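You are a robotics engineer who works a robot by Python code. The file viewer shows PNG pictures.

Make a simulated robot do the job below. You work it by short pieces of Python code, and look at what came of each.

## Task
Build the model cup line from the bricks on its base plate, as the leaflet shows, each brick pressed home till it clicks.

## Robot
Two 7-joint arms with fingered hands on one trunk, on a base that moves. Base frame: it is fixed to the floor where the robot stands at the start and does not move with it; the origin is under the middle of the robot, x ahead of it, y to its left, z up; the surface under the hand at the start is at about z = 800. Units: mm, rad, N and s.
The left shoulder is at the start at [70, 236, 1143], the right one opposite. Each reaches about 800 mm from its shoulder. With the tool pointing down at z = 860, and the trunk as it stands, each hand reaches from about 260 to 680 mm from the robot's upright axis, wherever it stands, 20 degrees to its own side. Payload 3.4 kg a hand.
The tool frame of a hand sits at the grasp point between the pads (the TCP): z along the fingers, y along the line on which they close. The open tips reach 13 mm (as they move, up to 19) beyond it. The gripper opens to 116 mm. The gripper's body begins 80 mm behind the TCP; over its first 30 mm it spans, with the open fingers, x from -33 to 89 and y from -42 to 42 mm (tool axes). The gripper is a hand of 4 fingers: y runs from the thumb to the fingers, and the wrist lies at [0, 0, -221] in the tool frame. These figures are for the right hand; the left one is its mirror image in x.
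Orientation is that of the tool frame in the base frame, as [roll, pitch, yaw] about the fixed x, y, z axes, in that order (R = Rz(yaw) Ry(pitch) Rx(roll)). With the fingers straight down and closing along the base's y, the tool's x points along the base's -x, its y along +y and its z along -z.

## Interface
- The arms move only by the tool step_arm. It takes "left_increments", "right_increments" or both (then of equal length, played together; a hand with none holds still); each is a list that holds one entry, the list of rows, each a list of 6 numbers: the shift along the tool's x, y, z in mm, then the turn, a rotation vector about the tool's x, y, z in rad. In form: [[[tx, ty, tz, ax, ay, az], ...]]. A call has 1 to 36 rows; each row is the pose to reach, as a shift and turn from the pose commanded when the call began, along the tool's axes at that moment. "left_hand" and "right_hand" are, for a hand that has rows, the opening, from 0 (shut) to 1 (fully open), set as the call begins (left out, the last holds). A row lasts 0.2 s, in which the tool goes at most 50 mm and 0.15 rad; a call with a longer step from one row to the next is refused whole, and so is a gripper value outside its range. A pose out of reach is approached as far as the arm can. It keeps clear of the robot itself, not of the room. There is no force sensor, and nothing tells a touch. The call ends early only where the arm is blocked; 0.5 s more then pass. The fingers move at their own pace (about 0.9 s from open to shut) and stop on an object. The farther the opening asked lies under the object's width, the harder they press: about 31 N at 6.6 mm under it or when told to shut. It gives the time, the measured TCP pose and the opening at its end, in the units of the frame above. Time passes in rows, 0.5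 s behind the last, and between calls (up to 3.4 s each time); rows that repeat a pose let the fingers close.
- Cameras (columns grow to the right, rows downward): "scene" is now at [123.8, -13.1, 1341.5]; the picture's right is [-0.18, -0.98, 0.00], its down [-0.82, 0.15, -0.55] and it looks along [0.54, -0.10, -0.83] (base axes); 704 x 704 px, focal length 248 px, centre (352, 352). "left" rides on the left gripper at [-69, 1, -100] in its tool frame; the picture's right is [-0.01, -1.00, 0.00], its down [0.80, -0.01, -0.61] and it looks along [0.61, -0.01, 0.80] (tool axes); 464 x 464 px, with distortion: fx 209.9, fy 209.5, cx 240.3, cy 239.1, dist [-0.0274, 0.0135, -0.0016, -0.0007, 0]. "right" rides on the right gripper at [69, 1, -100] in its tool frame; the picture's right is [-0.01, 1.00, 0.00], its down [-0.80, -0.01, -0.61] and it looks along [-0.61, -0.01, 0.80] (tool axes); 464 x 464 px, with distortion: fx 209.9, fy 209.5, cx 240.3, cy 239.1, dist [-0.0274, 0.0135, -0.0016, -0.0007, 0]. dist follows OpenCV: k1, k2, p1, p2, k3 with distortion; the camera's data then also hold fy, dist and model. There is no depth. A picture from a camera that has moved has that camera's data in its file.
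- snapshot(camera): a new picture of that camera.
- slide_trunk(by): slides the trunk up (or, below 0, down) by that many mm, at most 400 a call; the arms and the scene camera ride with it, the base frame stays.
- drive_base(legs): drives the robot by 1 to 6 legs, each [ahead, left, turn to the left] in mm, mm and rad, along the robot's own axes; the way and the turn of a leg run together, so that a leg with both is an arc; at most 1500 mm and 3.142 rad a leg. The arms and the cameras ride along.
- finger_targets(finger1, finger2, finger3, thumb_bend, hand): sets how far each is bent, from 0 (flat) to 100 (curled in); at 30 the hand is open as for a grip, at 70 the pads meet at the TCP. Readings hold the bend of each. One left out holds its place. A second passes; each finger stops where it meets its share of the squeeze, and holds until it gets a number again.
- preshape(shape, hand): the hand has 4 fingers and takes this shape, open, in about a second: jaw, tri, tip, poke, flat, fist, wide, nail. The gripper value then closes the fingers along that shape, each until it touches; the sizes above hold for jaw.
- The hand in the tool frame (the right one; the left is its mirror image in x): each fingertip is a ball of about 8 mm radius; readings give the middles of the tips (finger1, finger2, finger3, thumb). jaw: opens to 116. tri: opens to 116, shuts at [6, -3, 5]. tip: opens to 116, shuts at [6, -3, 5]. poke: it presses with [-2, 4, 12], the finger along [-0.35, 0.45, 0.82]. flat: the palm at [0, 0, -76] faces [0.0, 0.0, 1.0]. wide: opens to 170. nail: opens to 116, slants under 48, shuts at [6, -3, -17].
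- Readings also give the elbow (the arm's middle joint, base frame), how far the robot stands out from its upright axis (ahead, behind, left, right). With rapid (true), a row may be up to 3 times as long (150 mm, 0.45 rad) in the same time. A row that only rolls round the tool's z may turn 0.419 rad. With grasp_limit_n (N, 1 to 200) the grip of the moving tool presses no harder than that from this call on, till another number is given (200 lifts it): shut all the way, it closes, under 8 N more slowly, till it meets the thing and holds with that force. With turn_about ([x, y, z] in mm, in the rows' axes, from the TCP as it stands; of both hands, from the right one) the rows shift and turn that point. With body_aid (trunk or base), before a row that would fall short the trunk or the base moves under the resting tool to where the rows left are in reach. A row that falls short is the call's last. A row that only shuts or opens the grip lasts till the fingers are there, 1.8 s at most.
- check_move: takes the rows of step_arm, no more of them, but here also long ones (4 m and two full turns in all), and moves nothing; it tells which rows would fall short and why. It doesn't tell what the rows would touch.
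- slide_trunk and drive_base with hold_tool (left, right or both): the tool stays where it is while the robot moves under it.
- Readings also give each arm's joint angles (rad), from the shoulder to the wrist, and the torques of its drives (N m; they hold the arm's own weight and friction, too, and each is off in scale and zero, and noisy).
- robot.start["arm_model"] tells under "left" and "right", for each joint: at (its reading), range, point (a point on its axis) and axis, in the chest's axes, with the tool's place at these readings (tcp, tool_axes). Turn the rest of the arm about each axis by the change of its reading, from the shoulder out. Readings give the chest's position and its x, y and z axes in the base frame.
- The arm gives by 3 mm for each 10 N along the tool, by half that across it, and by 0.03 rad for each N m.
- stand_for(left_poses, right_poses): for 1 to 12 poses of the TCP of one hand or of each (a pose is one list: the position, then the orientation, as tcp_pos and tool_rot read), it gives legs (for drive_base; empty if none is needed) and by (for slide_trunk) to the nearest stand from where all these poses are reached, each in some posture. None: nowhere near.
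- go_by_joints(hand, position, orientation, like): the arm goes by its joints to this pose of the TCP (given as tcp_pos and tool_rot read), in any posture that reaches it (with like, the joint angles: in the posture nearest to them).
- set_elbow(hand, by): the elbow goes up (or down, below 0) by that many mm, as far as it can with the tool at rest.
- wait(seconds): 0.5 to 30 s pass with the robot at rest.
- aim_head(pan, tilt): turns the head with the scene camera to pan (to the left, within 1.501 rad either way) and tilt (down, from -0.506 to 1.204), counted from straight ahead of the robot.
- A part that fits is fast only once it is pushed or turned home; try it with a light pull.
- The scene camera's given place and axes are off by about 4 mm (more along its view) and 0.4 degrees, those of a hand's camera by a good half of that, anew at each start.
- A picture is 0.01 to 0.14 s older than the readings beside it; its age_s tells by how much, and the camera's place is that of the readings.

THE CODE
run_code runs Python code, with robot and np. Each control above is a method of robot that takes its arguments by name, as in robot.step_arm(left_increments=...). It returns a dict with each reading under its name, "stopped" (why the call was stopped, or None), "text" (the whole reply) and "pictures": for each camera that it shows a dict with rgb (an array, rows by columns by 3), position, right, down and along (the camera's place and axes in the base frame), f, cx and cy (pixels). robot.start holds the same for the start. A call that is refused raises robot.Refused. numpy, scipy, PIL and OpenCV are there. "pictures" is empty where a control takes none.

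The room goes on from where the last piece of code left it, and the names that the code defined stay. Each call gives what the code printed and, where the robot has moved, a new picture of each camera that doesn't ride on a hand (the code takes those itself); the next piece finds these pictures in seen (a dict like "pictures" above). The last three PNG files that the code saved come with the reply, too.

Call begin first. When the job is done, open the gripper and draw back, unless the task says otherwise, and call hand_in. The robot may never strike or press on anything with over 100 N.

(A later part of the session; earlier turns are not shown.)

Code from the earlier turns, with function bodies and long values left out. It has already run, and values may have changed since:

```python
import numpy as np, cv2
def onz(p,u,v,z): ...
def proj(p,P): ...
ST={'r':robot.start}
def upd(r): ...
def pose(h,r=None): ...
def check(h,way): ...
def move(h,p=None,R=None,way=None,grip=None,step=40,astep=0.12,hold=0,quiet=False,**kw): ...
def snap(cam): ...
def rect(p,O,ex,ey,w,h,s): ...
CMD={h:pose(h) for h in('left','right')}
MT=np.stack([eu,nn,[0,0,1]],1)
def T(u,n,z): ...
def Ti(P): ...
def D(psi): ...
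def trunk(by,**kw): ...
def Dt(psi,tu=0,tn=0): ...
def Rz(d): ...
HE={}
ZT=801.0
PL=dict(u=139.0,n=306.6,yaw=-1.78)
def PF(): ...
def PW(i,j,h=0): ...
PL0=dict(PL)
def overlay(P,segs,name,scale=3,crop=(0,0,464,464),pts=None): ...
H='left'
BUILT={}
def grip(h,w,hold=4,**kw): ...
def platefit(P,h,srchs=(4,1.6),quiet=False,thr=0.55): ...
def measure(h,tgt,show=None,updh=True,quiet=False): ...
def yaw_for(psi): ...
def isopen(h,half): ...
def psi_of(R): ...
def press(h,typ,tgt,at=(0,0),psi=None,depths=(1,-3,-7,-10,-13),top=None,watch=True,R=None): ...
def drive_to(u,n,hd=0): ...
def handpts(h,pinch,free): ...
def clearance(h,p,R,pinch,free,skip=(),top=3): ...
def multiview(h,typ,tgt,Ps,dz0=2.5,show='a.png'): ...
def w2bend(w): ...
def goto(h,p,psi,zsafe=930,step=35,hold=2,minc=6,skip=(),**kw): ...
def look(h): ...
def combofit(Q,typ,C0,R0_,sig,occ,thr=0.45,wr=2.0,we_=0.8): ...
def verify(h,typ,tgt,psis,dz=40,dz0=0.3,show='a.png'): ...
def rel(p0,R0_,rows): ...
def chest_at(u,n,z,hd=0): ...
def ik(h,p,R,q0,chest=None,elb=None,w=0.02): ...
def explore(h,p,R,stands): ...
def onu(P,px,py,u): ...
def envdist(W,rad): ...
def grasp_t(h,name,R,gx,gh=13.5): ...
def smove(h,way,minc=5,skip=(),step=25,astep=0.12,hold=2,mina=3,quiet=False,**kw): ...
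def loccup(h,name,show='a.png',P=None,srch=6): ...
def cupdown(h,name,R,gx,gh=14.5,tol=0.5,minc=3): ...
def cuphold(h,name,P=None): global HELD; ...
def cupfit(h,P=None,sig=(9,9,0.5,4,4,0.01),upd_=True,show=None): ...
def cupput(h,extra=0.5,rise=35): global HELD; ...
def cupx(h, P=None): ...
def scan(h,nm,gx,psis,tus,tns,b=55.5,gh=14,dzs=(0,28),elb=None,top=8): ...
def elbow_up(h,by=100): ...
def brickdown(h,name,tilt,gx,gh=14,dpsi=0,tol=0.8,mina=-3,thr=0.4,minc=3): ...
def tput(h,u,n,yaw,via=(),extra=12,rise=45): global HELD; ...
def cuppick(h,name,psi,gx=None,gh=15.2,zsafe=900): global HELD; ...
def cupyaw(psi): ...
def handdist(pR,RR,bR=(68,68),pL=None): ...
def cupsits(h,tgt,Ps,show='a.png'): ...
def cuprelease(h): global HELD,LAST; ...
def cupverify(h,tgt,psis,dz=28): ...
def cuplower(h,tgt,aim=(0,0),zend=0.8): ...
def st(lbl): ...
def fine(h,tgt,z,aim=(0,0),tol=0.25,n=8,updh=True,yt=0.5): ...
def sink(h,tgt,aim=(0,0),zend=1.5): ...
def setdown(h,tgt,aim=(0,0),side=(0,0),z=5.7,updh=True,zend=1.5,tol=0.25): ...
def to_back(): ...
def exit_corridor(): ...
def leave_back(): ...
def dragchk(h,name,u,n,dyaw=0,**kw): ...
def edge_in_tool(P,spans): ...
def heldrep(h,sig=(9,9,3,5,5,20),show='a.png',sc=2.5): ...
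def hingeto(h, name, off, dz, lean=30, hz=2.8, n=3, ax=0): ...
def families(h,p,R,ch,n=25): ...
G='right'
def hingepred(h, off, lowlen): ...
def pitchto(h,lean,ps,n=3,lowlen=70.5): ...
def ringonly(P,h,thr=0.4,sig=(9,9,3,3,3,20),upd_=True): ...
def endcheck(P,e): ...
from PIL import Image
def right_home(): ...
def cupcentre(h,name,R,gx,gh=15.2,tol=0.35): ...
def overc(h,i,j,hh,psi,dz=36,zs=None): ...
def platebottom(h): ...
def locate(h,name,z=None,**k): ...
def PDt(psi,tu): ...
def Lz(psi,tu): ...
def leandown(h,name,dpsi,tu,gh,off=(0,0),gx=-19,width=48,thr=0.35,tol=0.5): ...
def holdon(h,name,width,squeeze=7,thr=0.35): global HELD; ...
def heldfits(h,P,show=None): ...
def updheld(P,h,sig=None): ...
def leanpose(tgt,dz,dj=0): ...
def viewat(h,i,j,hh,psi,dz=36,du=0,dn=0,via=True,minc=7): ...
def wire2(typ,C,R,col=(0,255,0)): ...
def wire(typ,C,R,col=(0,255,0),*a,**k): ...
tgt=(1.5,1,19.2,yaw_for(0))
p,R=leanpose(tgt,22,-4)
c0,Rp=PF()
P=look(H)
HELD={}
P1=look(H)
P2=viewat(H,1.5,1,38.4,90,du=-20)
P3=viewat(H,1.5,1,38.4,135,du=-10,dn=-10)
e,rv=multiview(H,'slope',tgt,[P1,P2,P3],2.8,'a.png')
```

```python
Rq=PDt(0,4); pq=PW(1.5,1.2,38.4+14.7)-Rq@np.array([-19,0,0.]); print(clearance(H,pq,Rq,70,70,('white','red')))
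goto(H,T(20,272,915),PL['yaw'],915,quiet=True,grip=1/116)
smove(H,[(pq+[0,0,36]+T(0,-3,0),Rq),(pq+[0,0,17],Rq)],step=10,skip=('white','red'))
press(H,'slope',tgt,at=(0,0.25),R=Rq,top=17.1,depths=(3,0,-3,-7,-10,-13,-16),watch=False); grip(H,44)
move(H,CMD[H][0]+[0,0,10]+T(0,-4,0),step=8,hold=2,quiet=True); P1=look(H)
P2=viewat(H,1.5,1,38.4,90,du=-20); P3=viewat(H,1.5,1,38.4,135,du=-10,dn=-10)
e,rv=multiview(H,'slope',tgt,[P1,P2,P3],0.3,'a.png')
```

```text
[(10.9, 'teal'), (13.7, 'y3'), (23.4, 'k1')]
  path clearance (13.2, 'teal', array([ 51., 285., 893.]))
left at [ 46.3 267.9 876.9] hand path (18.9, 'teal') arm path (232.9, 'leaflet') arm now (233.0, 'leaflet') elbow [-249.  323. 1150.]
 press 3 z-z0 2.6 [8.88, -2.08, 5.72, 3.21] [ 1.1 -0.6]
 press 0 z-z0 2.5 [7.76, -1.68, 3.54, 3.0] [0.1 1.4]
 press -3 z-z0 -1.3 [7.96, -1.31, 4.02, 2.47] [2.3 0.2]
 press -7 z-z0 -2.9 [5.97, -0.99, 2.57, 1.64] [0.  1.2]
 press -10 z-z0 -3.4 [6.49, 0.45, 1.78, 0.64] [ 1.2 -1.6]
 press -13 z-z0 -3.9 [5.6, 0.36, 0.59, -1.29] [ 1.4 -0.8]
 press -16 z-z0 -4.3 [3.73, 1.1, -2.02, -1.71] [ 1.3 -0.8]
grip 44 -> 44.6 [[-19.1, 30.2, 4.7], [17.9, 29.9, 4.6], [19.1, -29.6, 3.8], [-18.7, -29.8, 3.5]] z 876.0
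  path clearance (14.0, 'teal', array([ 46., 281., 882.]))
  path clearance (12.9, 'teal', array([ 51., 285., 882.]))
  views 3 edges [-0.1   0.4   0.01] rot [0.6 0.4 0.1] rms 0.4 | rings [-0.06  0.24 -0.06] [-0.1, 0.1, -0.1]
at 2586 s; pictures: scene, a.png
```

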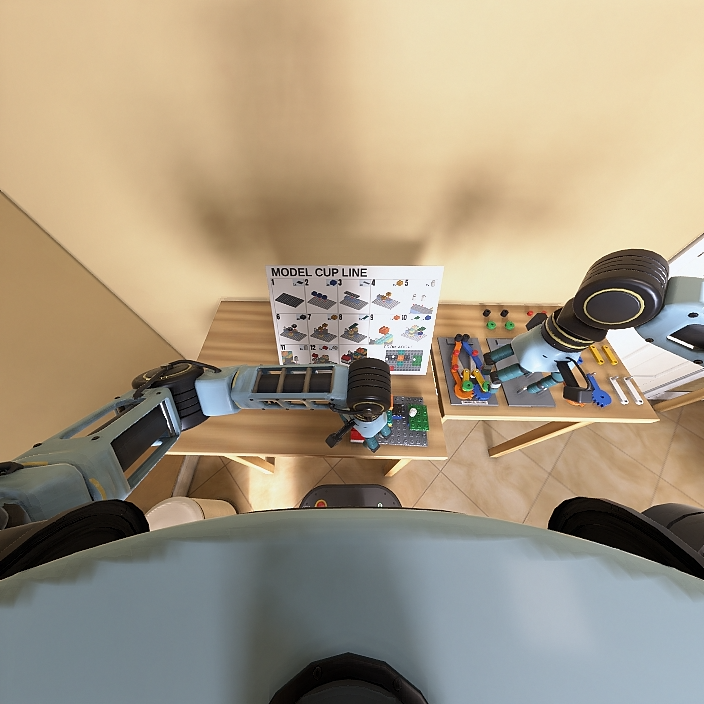

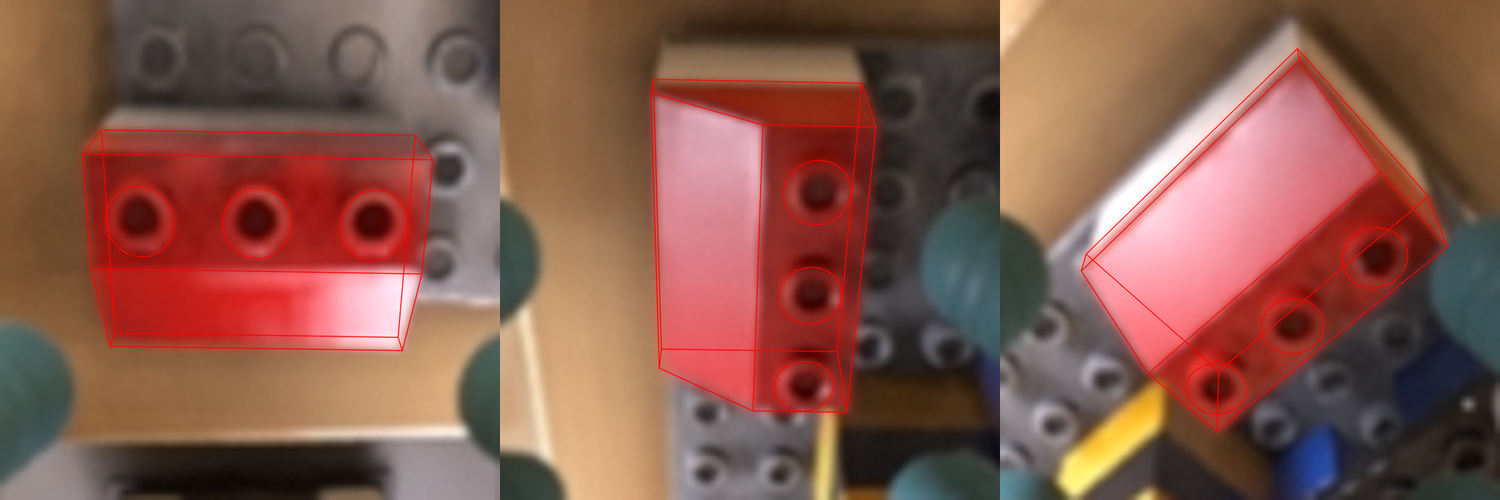

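```python
BUILT['red']=('slope',1.5,1,19.2,0)
smove(H,[(CMD[H][0]+[0,0,25]+T(-30,10,0),CMD[H][1]),(T(-150,340,930),D(100)),(T(-330,350,975),D(90))],step=30,grip=44/116)
print(PL0,PL, np.hypot(PL0['u']-PL['u'],PL0['n']-PL['n']))
drive_to(-10,12); trunk(1290-ST['r']['chest position'][2])
t_,Rc_=HE[G]
def campose(h,cam,R): return cam-R@HE[h][0]
for lean in (35,45,55):
    for cam in (T(70,120,880),T(150,120,880),T(110,110,900)):
        R=Dt(-3,lean,0); p=campose(G,cam,R)
        print(lean,Ti(cam),Ti(p).round(),clearance(G,p,R,40,40,(),1),check(G,[(T(200,340,1000),D(0)),(T(130,260,960),Dt(0,15,0)),(p+[0,0,40],R),(p,R)])[:130].replace('\n',' '))
```

```text
left at [-331.5  351.5  974.6] hand path (13.0, 'teal') arm path (233.0, 'leaflet') arm now (292.1, 'leaflet') elbow [-490.   93. 1251.]
{'u': np.float64(139.87308301809313), 'n': np.float64(306.4817580614835), 'yaw': np.float64(-2.1222982903119747)} {'u': np.float64(121.49037338354306), 'n': np.float64(325.96126320655196), 'yaw': np.float64(-3.10216549291243)} 26.78385958380398
robot u,n [-10.  12.] heading -0.1 None
   chest [-9.2 11.9  0. ]
chest [13.8, 4.4, 1286.7] None
35 [ 70. 120. 880.] [ 73. 240. 834.] [(-1.6, 'red')] right hand would fall short: row 2, 3, 4 (row 2: joint 4 at its end (1 is at the shoulder); short by 76.0 mm and 0.175 rad; anothe
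35 [150. 120. 880.] [153. 240. 834.] [(24.9, 'red')] right hand would fall short: row 2, 3, 4 (row 2: joint 4 at its end (1 is at the shoulder); short by 76.0 mm and 0.175 rad; anothe
35 [110. 110. 900.] [113. 230. 854.] [(10.4, 'red')] right hand would fall short: row 2, 3, 4 (row 2: joint 4 at its end (1 is at the shoulder); short by 76.0 mm and 0.175 rad; anothe
45 [ 70. 120. 880.] [ 73. 246. 855.] [(8.7, 'red')] right hand would fall short: row 2, 3, 4 (row 2: joint 4 at its end (1 is at the shoulder); short by 76.0 mm and 0.175 rad; anothe
45 [150. 120. 880.] [153. 246. 855.] [(21.6, 'teal')] right hand would fall short: row 2, 3, 4 (row 2: joint 4 at its end (1 is at the shoulder); short by 76.0 mm and 0.175 rad; anothe
45 [110. 110. 900.] [113. 236. 875.] [(29.9, 'red')] right hand would fall short: row 2, 3, 4 (row 2: joint 4 at its end (1 is at the shoulder); short by 76.0 mm and 0.175 rad; anothe
55 [ 70. 120. 880.] [ 73. 249. 877.] [(18.1, 'red')] right hand would fall short: row 2, 3, 4 (row 2: joint 4 at its end (1 is at the shoulder); short by 76.0 mm and 0.175 rad; anothe
55 [150. 120. 880.] [153. 249. 877.] [(25.8, 'teal')] right hand would fall short: row 2, 3, 4 (row 2: joint 4 at its end (1 is at the shoulder); short by 76.0 mm and 0.175 rad; anothe
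55 [110. 110. 900.] [113. 239. 897.] [(36.2, 'red')] right hand would fall short: row 2, 3, 4 (row 2: joint 4 at its end (1 is at the shoulder); short by 76.0 mm and 0.175 rad; anothe
at 2592 s; pictures: scene
```

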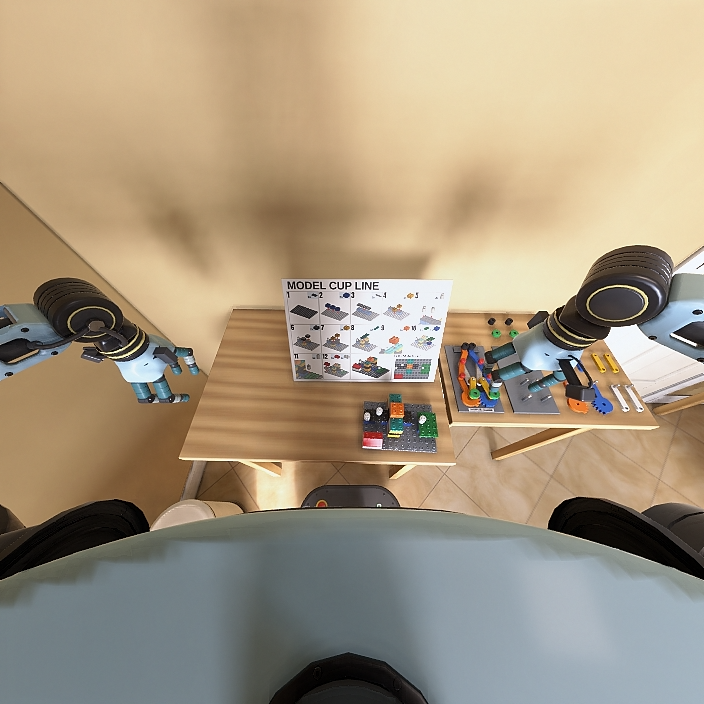

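```python
S00=robot.start['pictures']['scene']
c0,Rp=PF(); cor=np.array([PW(i,j,0) for i,j in((0,0),(12,0),(12,8),(0,8),(0,0))])
uv=proj(S00,cor); x0,y0=(uv.mean(0)-80).astype(int)
overlay(S00,[(cor,(255,0,0))],'a.png',5,(x0,y0,x0+160,y0+160)); print(x0,y0)
for ps_ in (-3,-25):
  for lean in (30,40,50):
    for cam in (T(0,110,880),T(60,100,890),T(120,100,890)):
        R=Lz(ps_,lean); p=campose(G,cam,R); c=clearance(G,p,R,w2bend(100),w2bend(100),(),1)
        if c[0][0]<12: continue
        t=check(G,[(T(200,380,980),D(0)),(T(0,340,950),D(0)),(T(-10,270,900),Lz(ps_/2,12)),(np.r_[(p+T(-30,0,0))[:2],p[2]+15],R),(p,R)])
        print(ps_,lean,Ti(cam),Ti(p).round(),c,t[:110].replace('\n',' '))
```

```text
346 344
-3 30 [  0. 110. 880.] [  6. 226. 823.] [(15.5, 'red')] every row is in reach right fingertips at the last pose, as now bent (base frame): [[213.0, -43.0, 810.0], [24
-3 30 [ 60. 100. 890.] [ 66. 216. 833.] [(24.6, 'red')] every row is in reach right fingertips at the last pose, as now bent (base frame): [[183.0, -96.0, 820.0], [21
-3 30 [120. 100. 890.] [126. 216. 833.] [(19.2, 'red')] every row is in reach right fingertips at the last pose, as now bent (base frame): [[163.0, -152.0, 820.0], [1
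-3 40 [ 60. 100. 890.] [ 66. 224. 854.] [(21.0, 'red')] every row is in reach right fingertips at the last pose, as now bent (base frame): [[193.0, -100.0, 839.0], [2
-3 40 [120. 100. 890.] [126. 224. 854.] [(15.7, 'red')] every row is in reach right fingertips at the last pose, as now bent (base frame): [[173.0, -156.0, 839.0], [2
-3 50 [  0. 110. 880.] [  6. 238. 866.] [(22.7, 'red')] every row is in reach right fingertips at the last pose, as now bent (base frame): [[229.0, -49.0, 849.0], [25
-3 50 [ 60. 100. 890.] [ 66. 228. 876.] [(36.4, 'red')] every row is in reach right fingertips at the last pose, as now bent (base frame): [[199.0, -103.0, 859.0], [2
-3 50 [120. 100. 890.] [126. 228. 876.] [(33.3, 'red')] every row is in reach right fingertips at the last pose, as now bent (base frame): [[179.0, -159.0, 859.0], [2
-25 30 [  0. 110. 880.] [ 49. 215. 823.] [(13.0, 'red')] every row is in reach right fingertips at the last pose, as now bent (base frame): [[203.0, -82.0, 810.0], [22
-25 30 [120. 100. 890.] [169. 205. 833.] [(39.5, 'k1')] every row is in reach right fingertips at the last pose, as now bent (base frame): [[153.0, -192.0, 820.0], [1
-25 40 [120. 100. 890.] [172. 212. 854.] [(33.7, 'y3')] every row is in reach right fingertips at the last pose, as now bent (base frame): [[161.0, -199.0, 839.0], [1
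-25 50 [  0. 110. 880.] [ 54. 226. 866.] [(22.8, 'red')] every row is in reach right fingertips at the last pose, as now bent (base frame): [[215.0, -95.0, 849.0], [23
-25 50 [ 60. 100. 890.] [114. 216. 876.] [(25.1, 'red')] every row is in reach right fingertips at the last pose, as now bent (base frame): [[186.0, -148.0, 859.0], [2
-25 50 [120. 100. 890.] [174. 216. 876.] [(33.3, 'teal')] every row is in reach right fingertips at the last pose, as now bent (base frame): [[166.0, -205.0, 859.0], [1
at 2592 s; pictures: scene, a.png
```

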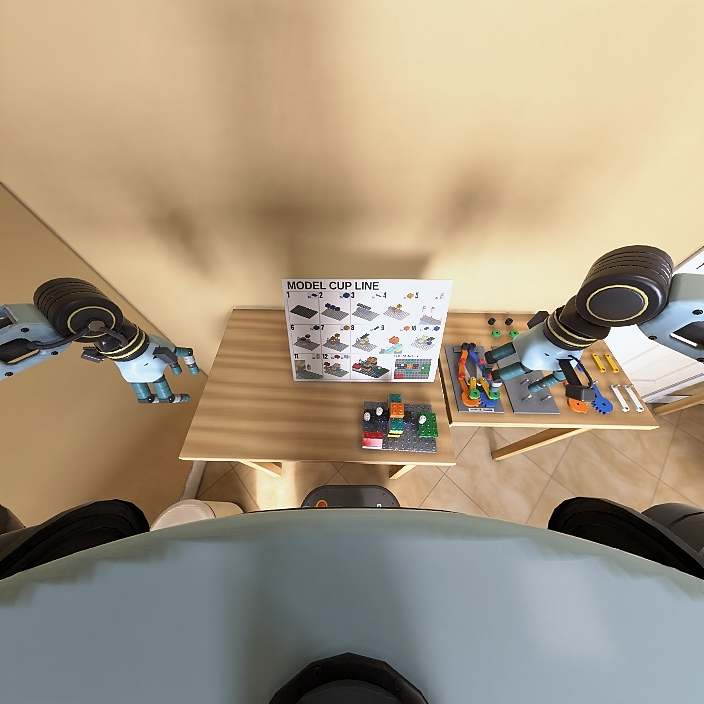

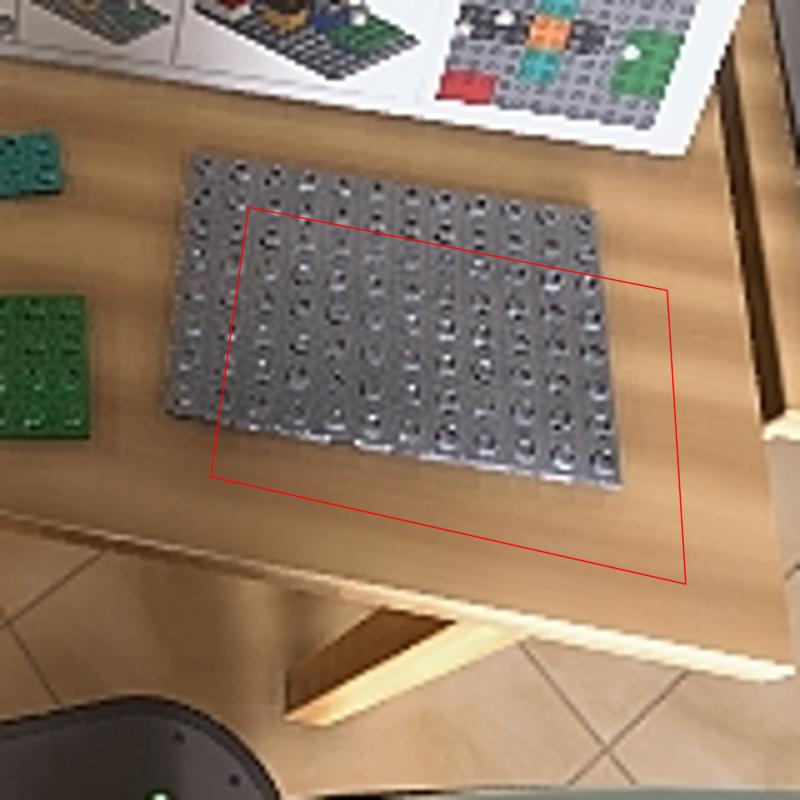

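```python
o=np.array([Ti(onz(S00,346+a/5,344+b/5,807.4)) for a,b in((166,410),(621,487),(595,207),(191,153))]); print(o.round(1),o.mean(0).round(1),np.linalg.norm(o.mean(0)[:2]-[PL['u'],PL['n']]))
R=Lz(-3,40); p=campose(G,T(60,92,885),R)
smove(G,[(T(200,380,980),D(0)),(T(0,340,955),D(0)),(T(-40,270,905),Lz(-2,12)),(np.r_[(p+T(-70,0,0))[:2],p[2]+10],R),(p,R)],step=25,grip=1.0,hold=3,minc=12)
V1=look(G)
R=Lz(-10,40); p=campose(G,T(130,92,885),R)
smove(G,[(p,R)],step=15,hold=3,minc=12); V2=look(G)
def crop_up(P,X,w,h,s):
    uv=proj(P,X)[0].astype(int); x0=int(np.clip(uv[0]-w//2,0,464-w)); y0=int(np.clip(uv[1]-h//2,0,464-h))
    im=P['rgb'][y0:y0+h,x0:x0+w][::-1,::-1].astype(float); im=(np.clip(im/np.percentile(im,99),0,1)**0.8*255).astype(np.uint8)
    return cv2.resize(im,None,fx=s,fy=s,interpolation=cv2.INTER_CUBIC)
Image.fromarray(crop_up(V1,PW(5,3,40),260,170,5)).save('a.png'); Image.fromarray(crop_up(V2,PW(6.5,3,40),260,170,5)).save('b.png')
```

```text
[[  1.8 291.2 807.4]
 [192.7 290.5 807.4]
 [192.8 421.3 807.4]
 [  0.5 418.5 807.4]] [ 96.9 355.4 807.4] 38.31430548935115
right at [ 65.8 217.6 849.5] hand path (25.6, 'red') arm path (223.2, 'leaflet') arm now (236.3, 'leaflet') elbow [ 194.  315. 1146.]
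right at [151.6 215.  848.4] hand path (16.1, 'red') arm path (236.2, 'leaflet') arm now (265.4, 'leaflet') elbow [ 324.  280. 1125.]
at 2601 s; pictures: scene, a.png, b.png
```

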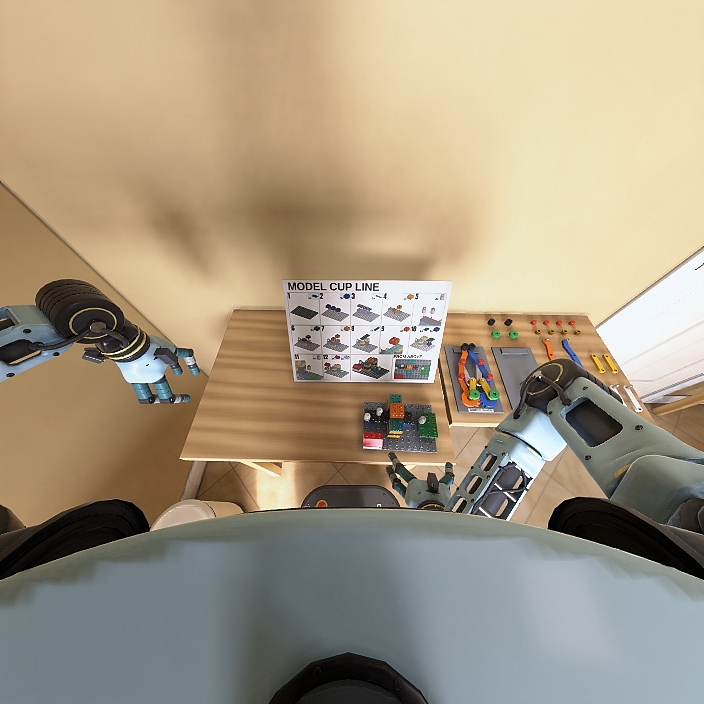

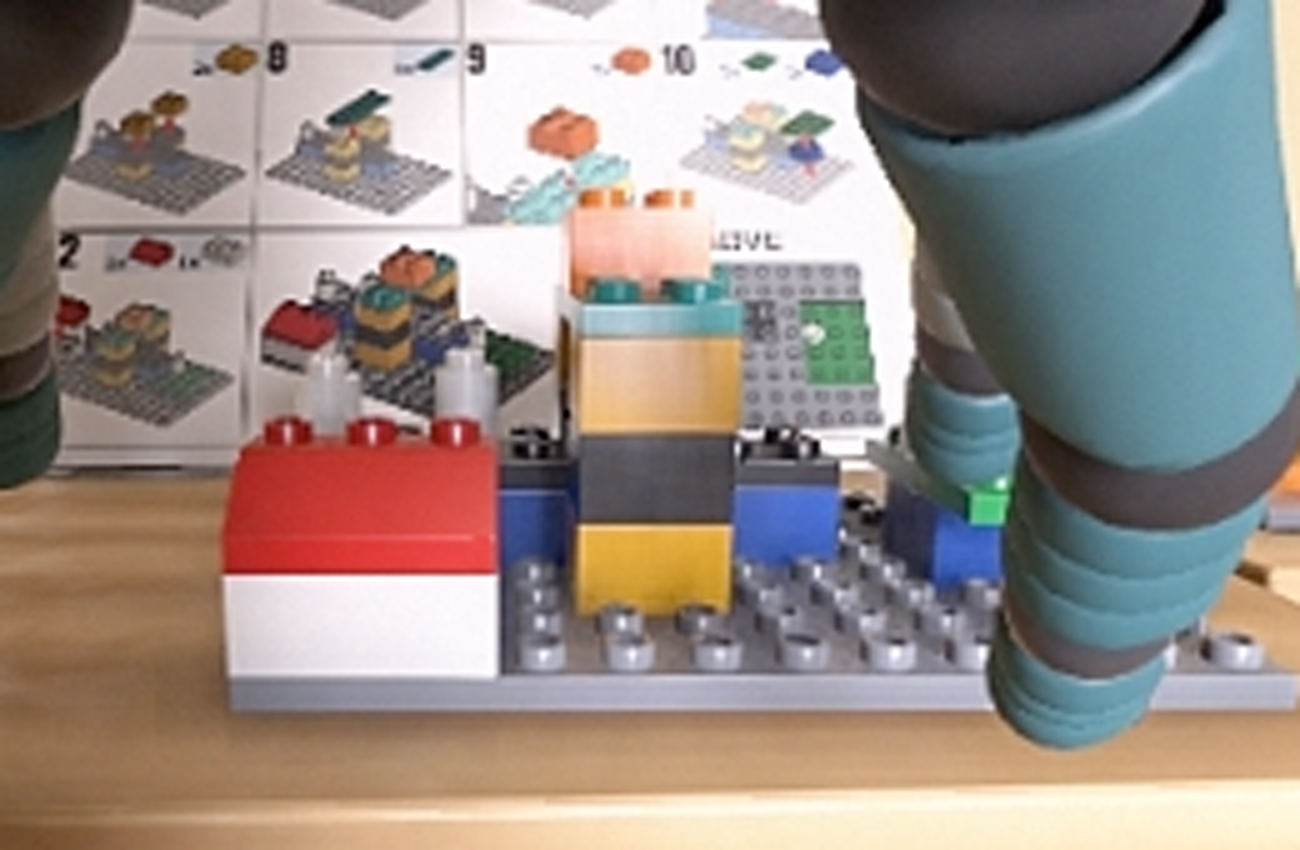

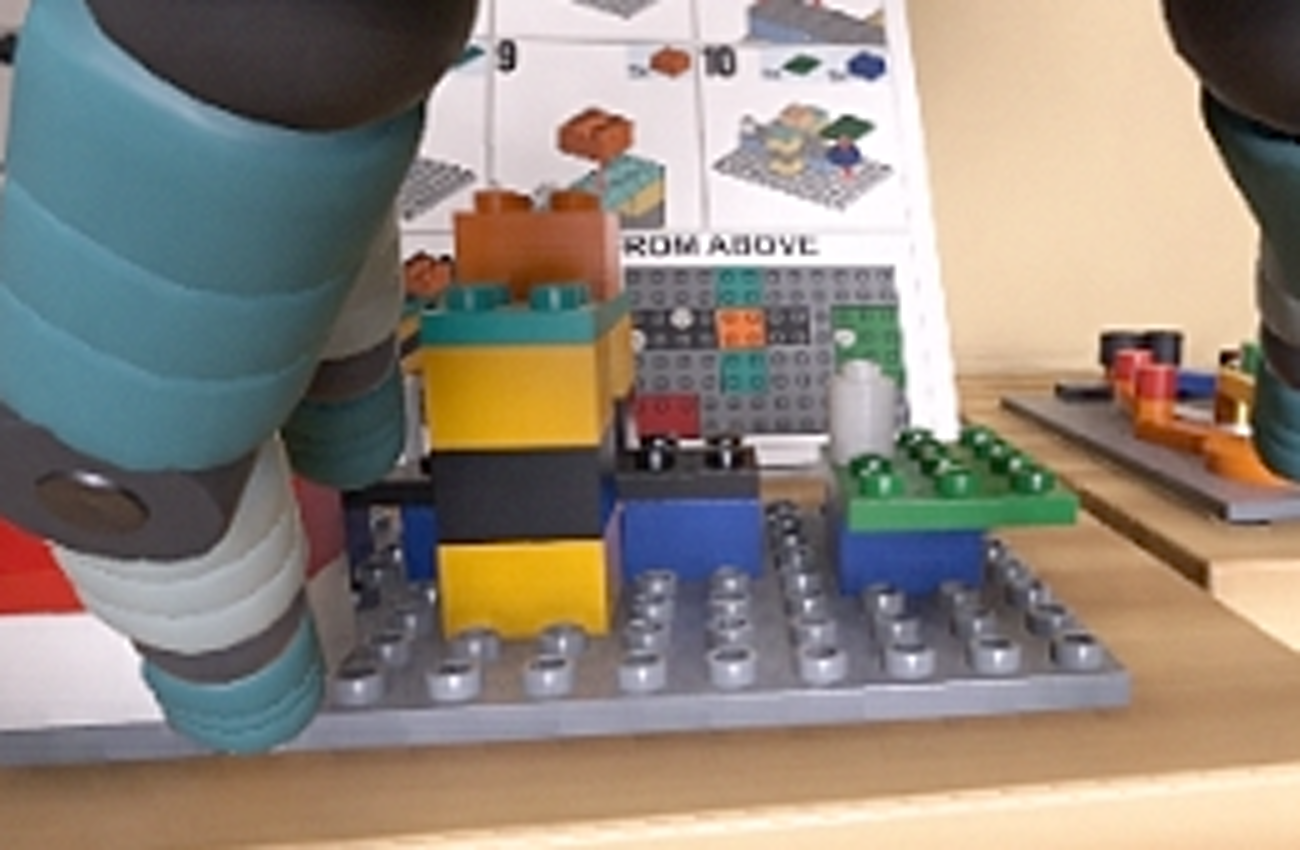

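```python
R=Lz(-3,40); pb=campose(G,T(130,92,895),R)
smove(G,[(pb+T(0,-5,0),R),(np.r_[(pb+T(-150,0,0))[:2],pb[2]+5],R),(T(-40,270,905),Lz(-2,12)),(T(0,340,960),D(0)),(T(200,380,985),D(20))],step=25,hold=0,minc=12)
for lean,cam in((35,T(355,345,915)),(30,T(350,345,920)),(20,T(340,345,935))):
    R=Lz(87,lean); p=campose(G,cam,R); way=[(T(260,380,980),D(60)),(p+[0,0,60],R),(p,R)]; t=check(G,way)
    print(lean,Ti(p).round(),clearance(G,p,R,30,30,(),2),'lowest',(p+handpts(G,30,30)[:,:3]@R.T)[:,2].min().round(),t[:140].replace('\n',' '))
```

```text
right at [199.6 382.2 985.6] hand path (22.1, 'red') arm path (226.2, 'leaflet') arm now (225.2, 'leaflet') elbow [ 457.  216. 1223.]
35 [235. 351. 869.] [(25.1, 'green'), (41.5, 'c3')] lowest 854.0 every row is in reach right fingertips at the last pose, as now bent (base frame): [[187.0, -326.0, 854.0], [199.0, -297.0, 875.0], [321.0, 
30 [234. 351. 863.] [(23.1, 'green'), (35.8, 'b4')] lowest 849.0 every row is in reach right fingertips at the last pose, as now bent (base frame): [[187.0, -326.0, 849.0], [199.0, -296.0, 869.0], [321.0, 
20 [236. 350. 859.] [(15.7, 'green'), (30.2, 'b4')] lowest 848.0 every row is in reach right fingertips at the last pose, as now bent (base frame): [[185.0, -330.0, 848.0], [199.0, -297.0, 861.0], [320.0,
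at 2607 s; pictures: scene
```

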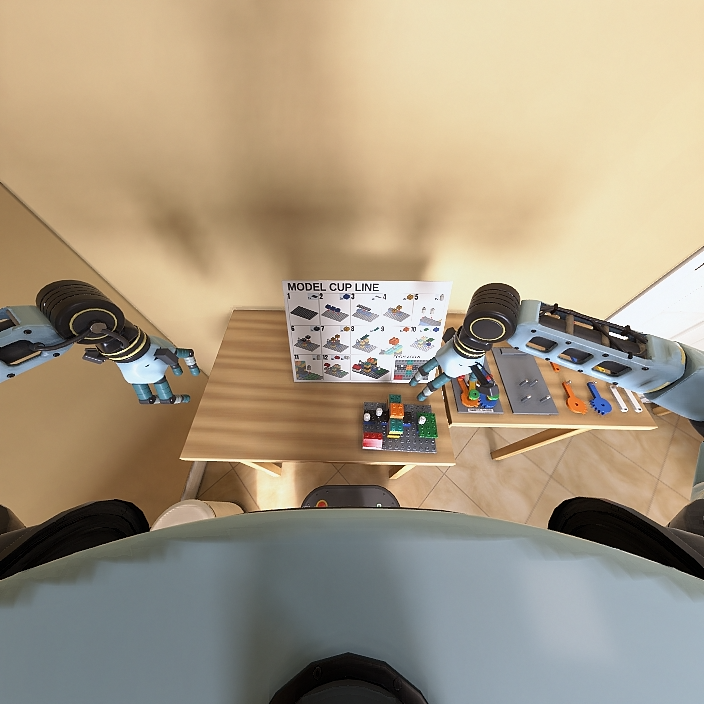

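```python
R=Lz(87,35); p=campose(G,T(355,332,917),R)
smove(G,[(T(260,380,980),D(60)),(p+[0,0,60],R),(p,R)],step=20,hold=3,minc=12); V3=look(G)
Image.fromarray(crop_up(V3,PW(6,4,45),230,170,5)).save('a.png')
smove(G,[(p+[0,0,70],R),(T(220,380,985),D(40)),(T(122,392,960),D(-3))],step=25,hold=3,minc=12); V4=look(G)
Q,info=platefit(V4,G)
c0,Rp=PF()
Image.fromarray(crop_up(V4,PW(6,4,20),300,220,4)).save('b.png')
```

```text
right at [235.1 339.1 869.9] hand path (30.0, 'green') arm path (225.2, 'leaflet') arm now (230.1, 'leaflet') elbow [ 493.  126. 1237.]
right at [120.4 393.7 962.3] hand path (33.1, 'green') arm path (202.6, 'leaflet') arm now (203.3, 'leaflet') elbow [ 397.  263. 1177.]
  plate [121.2 329.1 809.6] -3.64 studs 52 / 82 rms 0.23
at 2616 s; pictures: scene, a.png, b.png
```

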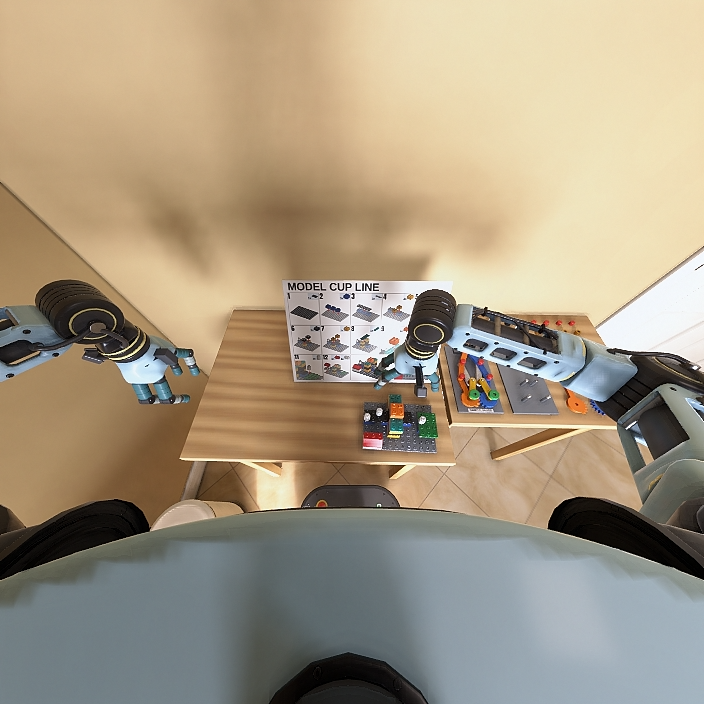

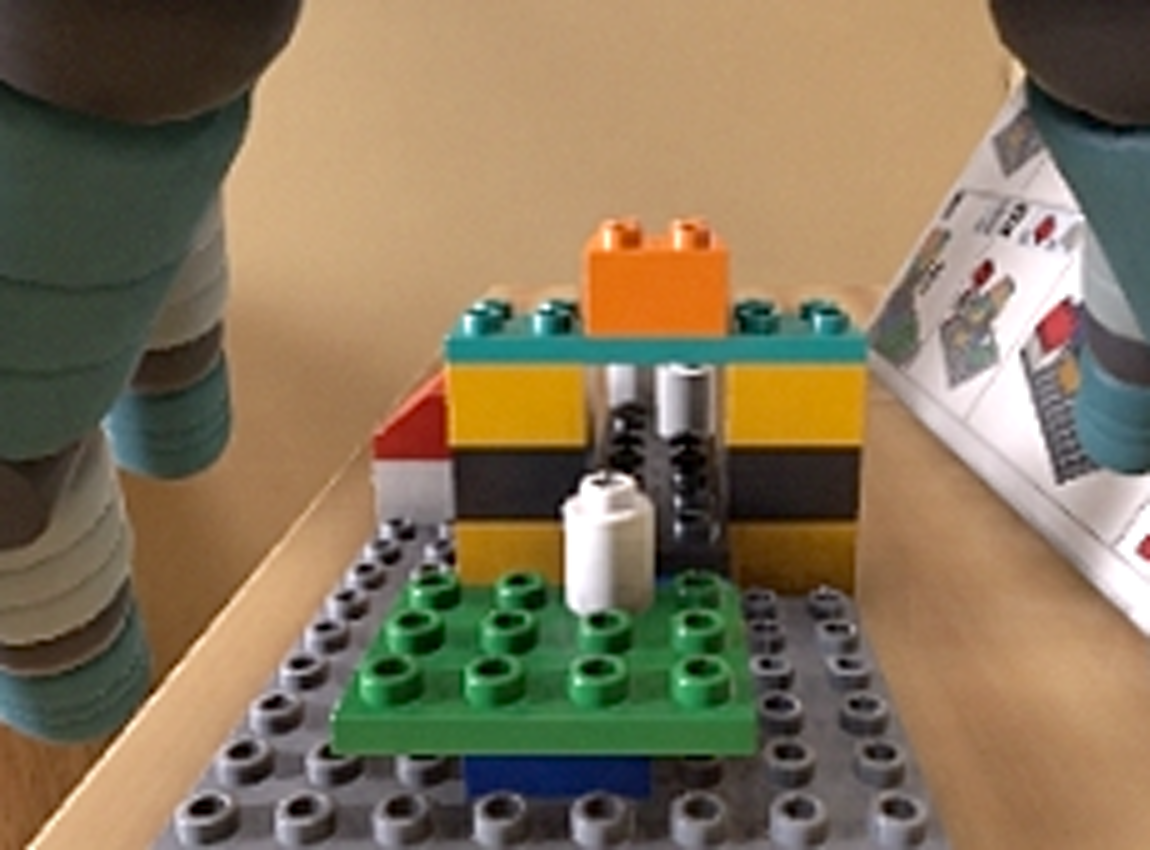

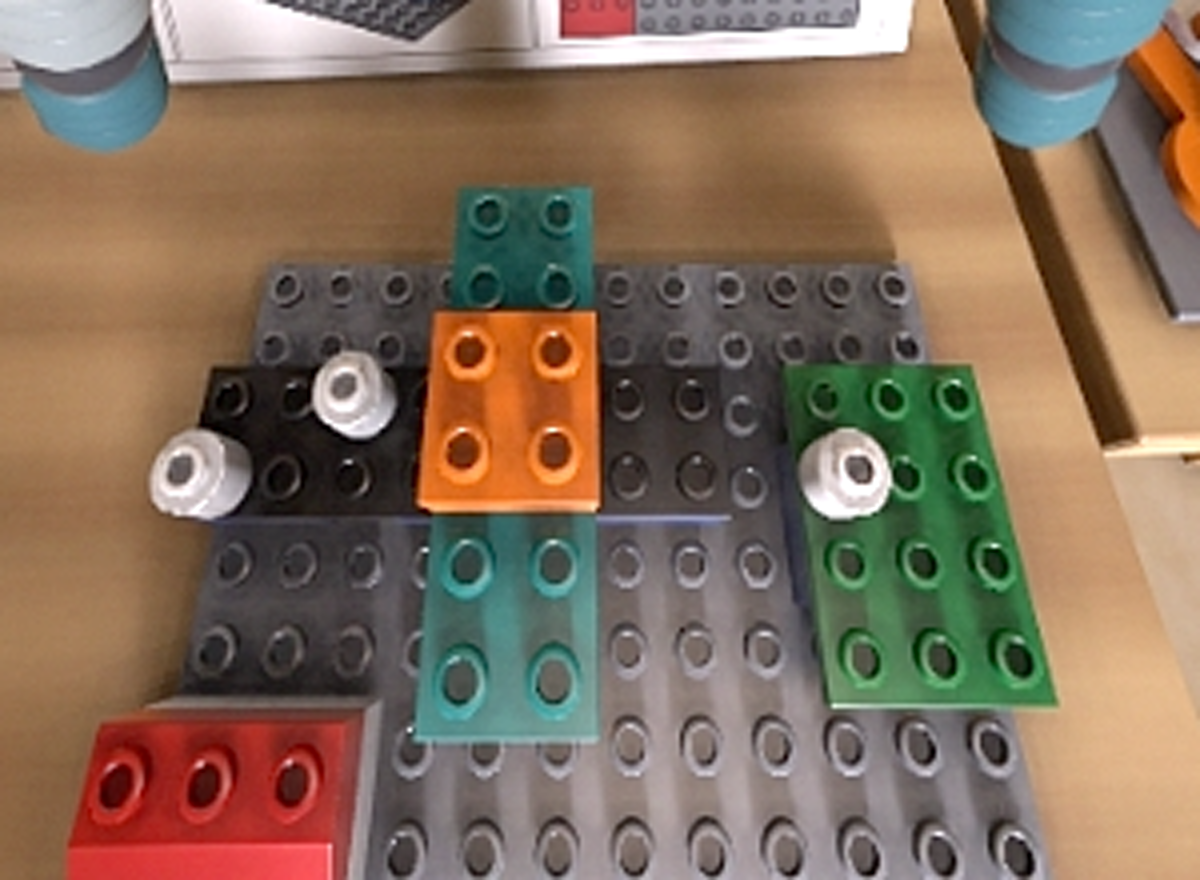

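```python
smove(G,[(T(250,385,1010),D(0)),(T(320,350,1070),D(0))],step=35,hold=0)
R=Lz(87,0)@np.eye(3); R=Dt(87,0,-35); p=T(-135,345,900)-R@HE[H][0]; print(Ti(p).round(),clearance(H,p,R,30,30,(),2))
smove(H,[(T(-150,350,930),Dt(87,0,-15)),(p+T(-30,0,20),R),(p,R)],step=25,grip=1.0,hold=3,minc=12); V5=look(H)
Image.fromarray(crop_up(V5,PW(1,4,35),220,160,5)).save('a.png')
```

```text
right at [ 318.5  351.4 1069.8] hand path (62.7, 'orange') arm path (208.9, 'leaflet') arm now (314.0, 'leaflet') elbow [ 500.  104. 1297.]
[-16. 342. 856.] [(17.4, 'red'), (29.5, 'white')]
left at [-15.1 342.1 856.2] hand path (17.4, 'red') arm path (174.1, 'leaflet') arm now (174.7, 'leaflet') elbow [-413.  217. 1116.]
at 2622 s; pictures: scene, a.png
```

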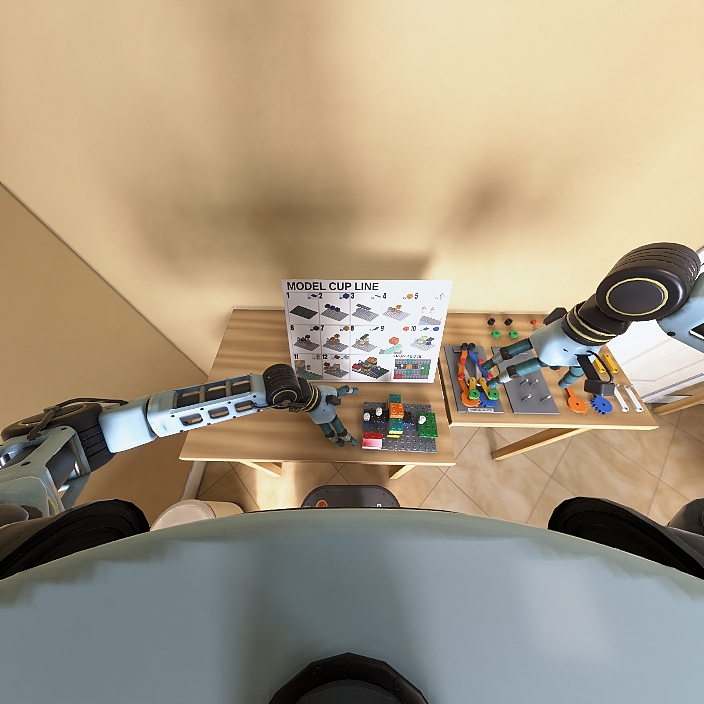

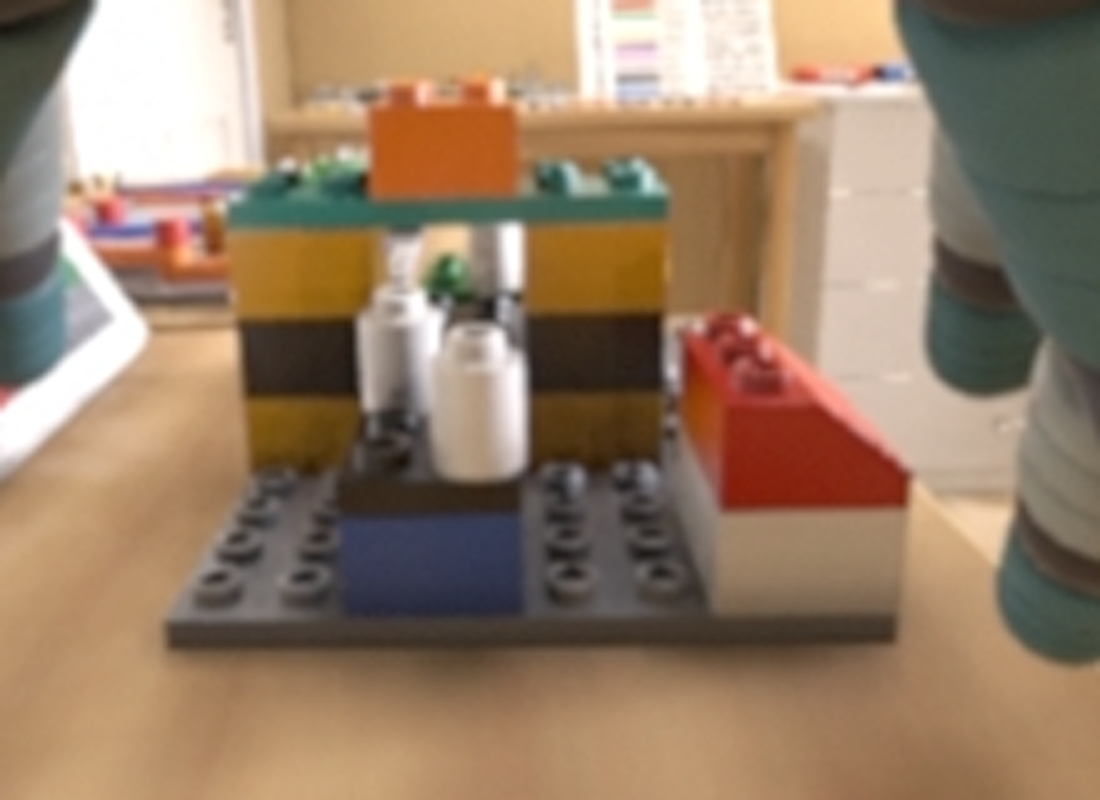

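```python
smove(H,[(p+T(-60,0,40),R),(T(-200,350,945),Dt(90,0,-10)),(T(-350,350,1000),D(90))],step=30,hold=2,minc=12)
r=upd(robot.wait(seconds=2)); S9=snap('scene')
a=rect(S00,T(-520,780,ZT),MT[:,0],-MT[:,1],1350,560,1.1); b=rect(S9,T(-520,780,ZT),MT[:,0],-MT[:,1],1350,560,1.1)
Image.fromarray(np.vstack([a,b])).save('a.png')
print(r['left_gripper_width'],r['right_gripper_width'],Ti(pose(H)[0]).round(),Ti(pose(G)[0]).round())
```

```text
left at [-348.7  348.8  999.5] hand path (22.9, 'red') arm path (180.7, 'leaflet') arm now (312.1, 'leaflet') elbow [-522.  104. 1286.]
114.7 115.9 [-349.  349. 1000.] [ 318.  351. 1071.]
at 2627 s; pictures: scene, a.png
```

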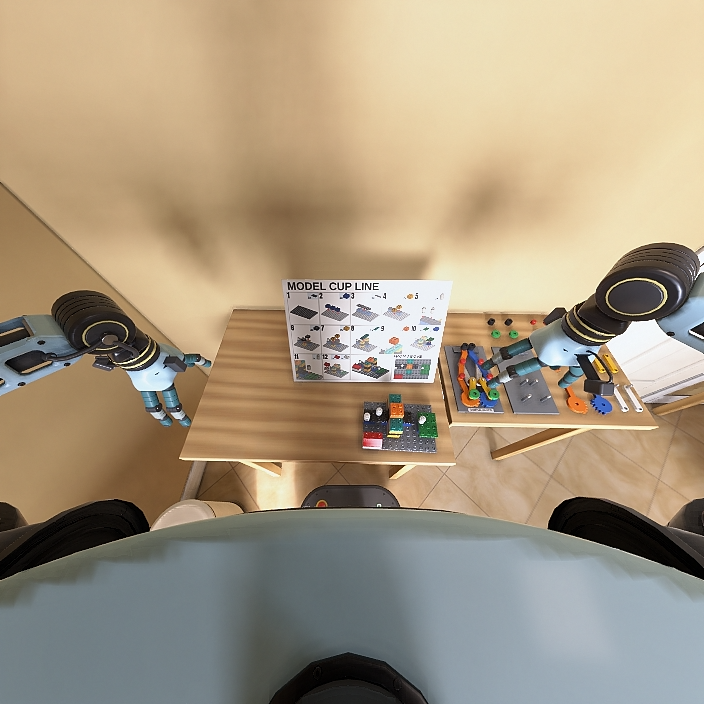

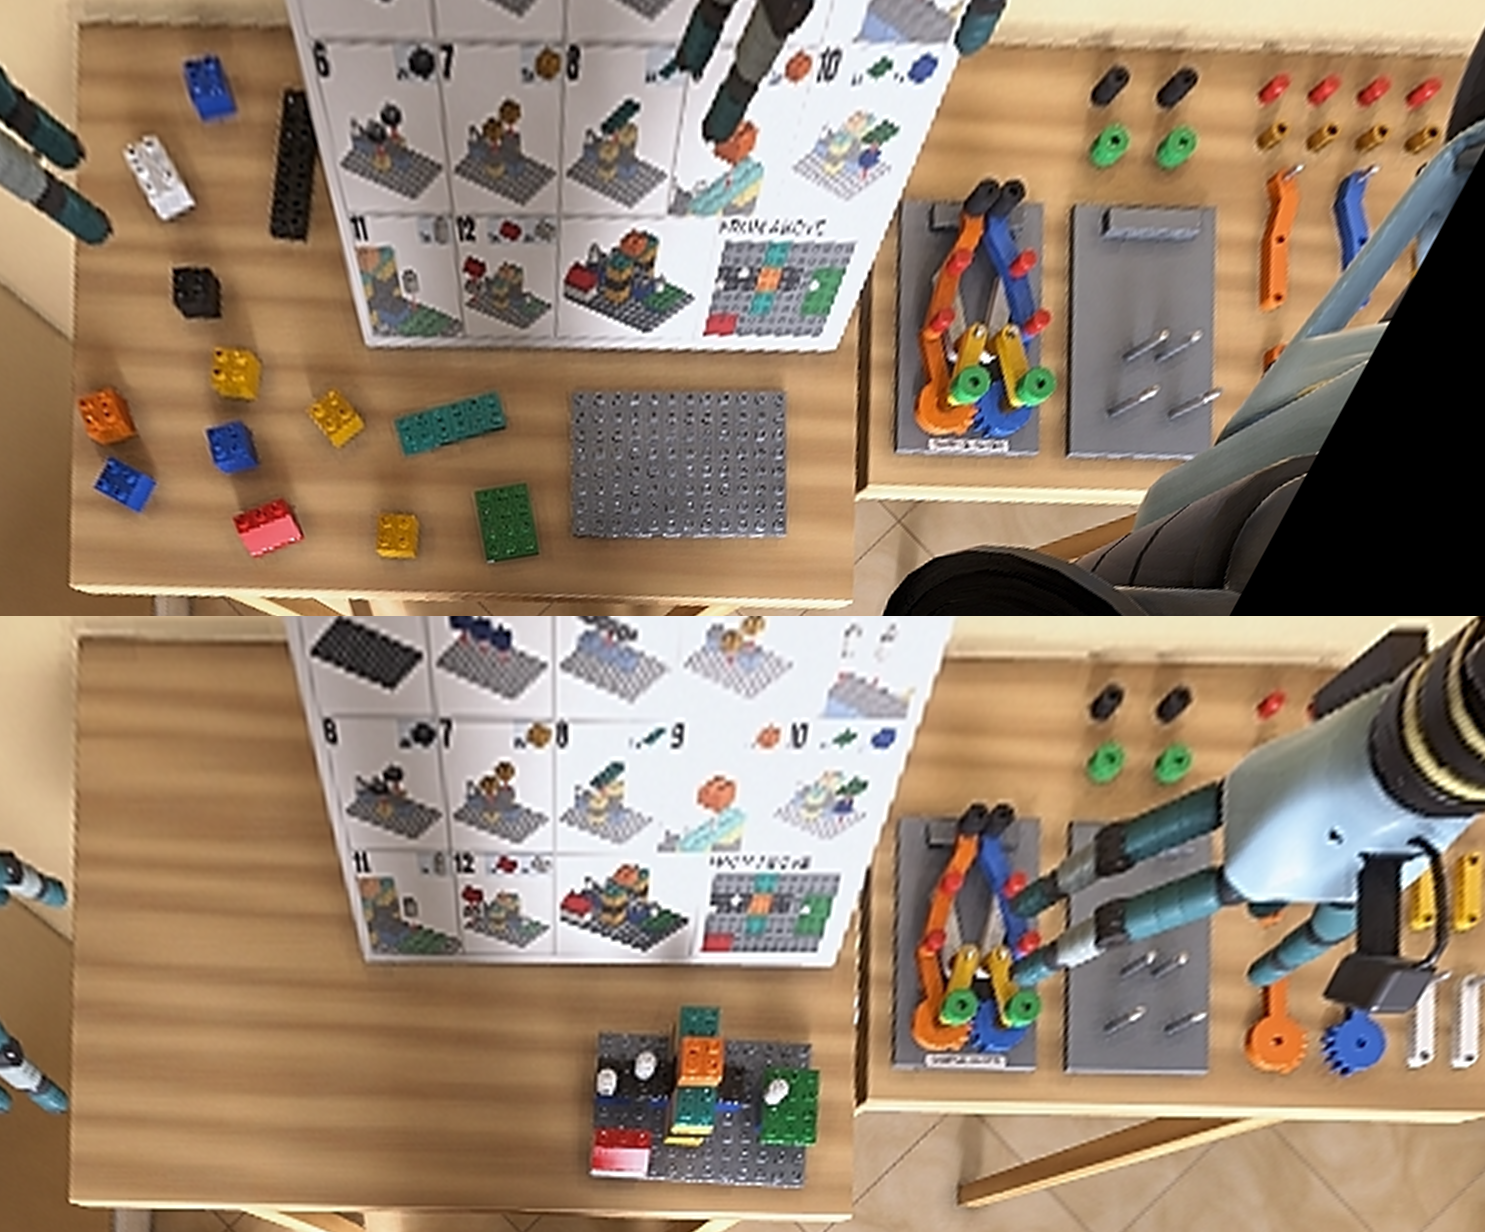

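Request:
hand_in()

```text
Handed in.
```

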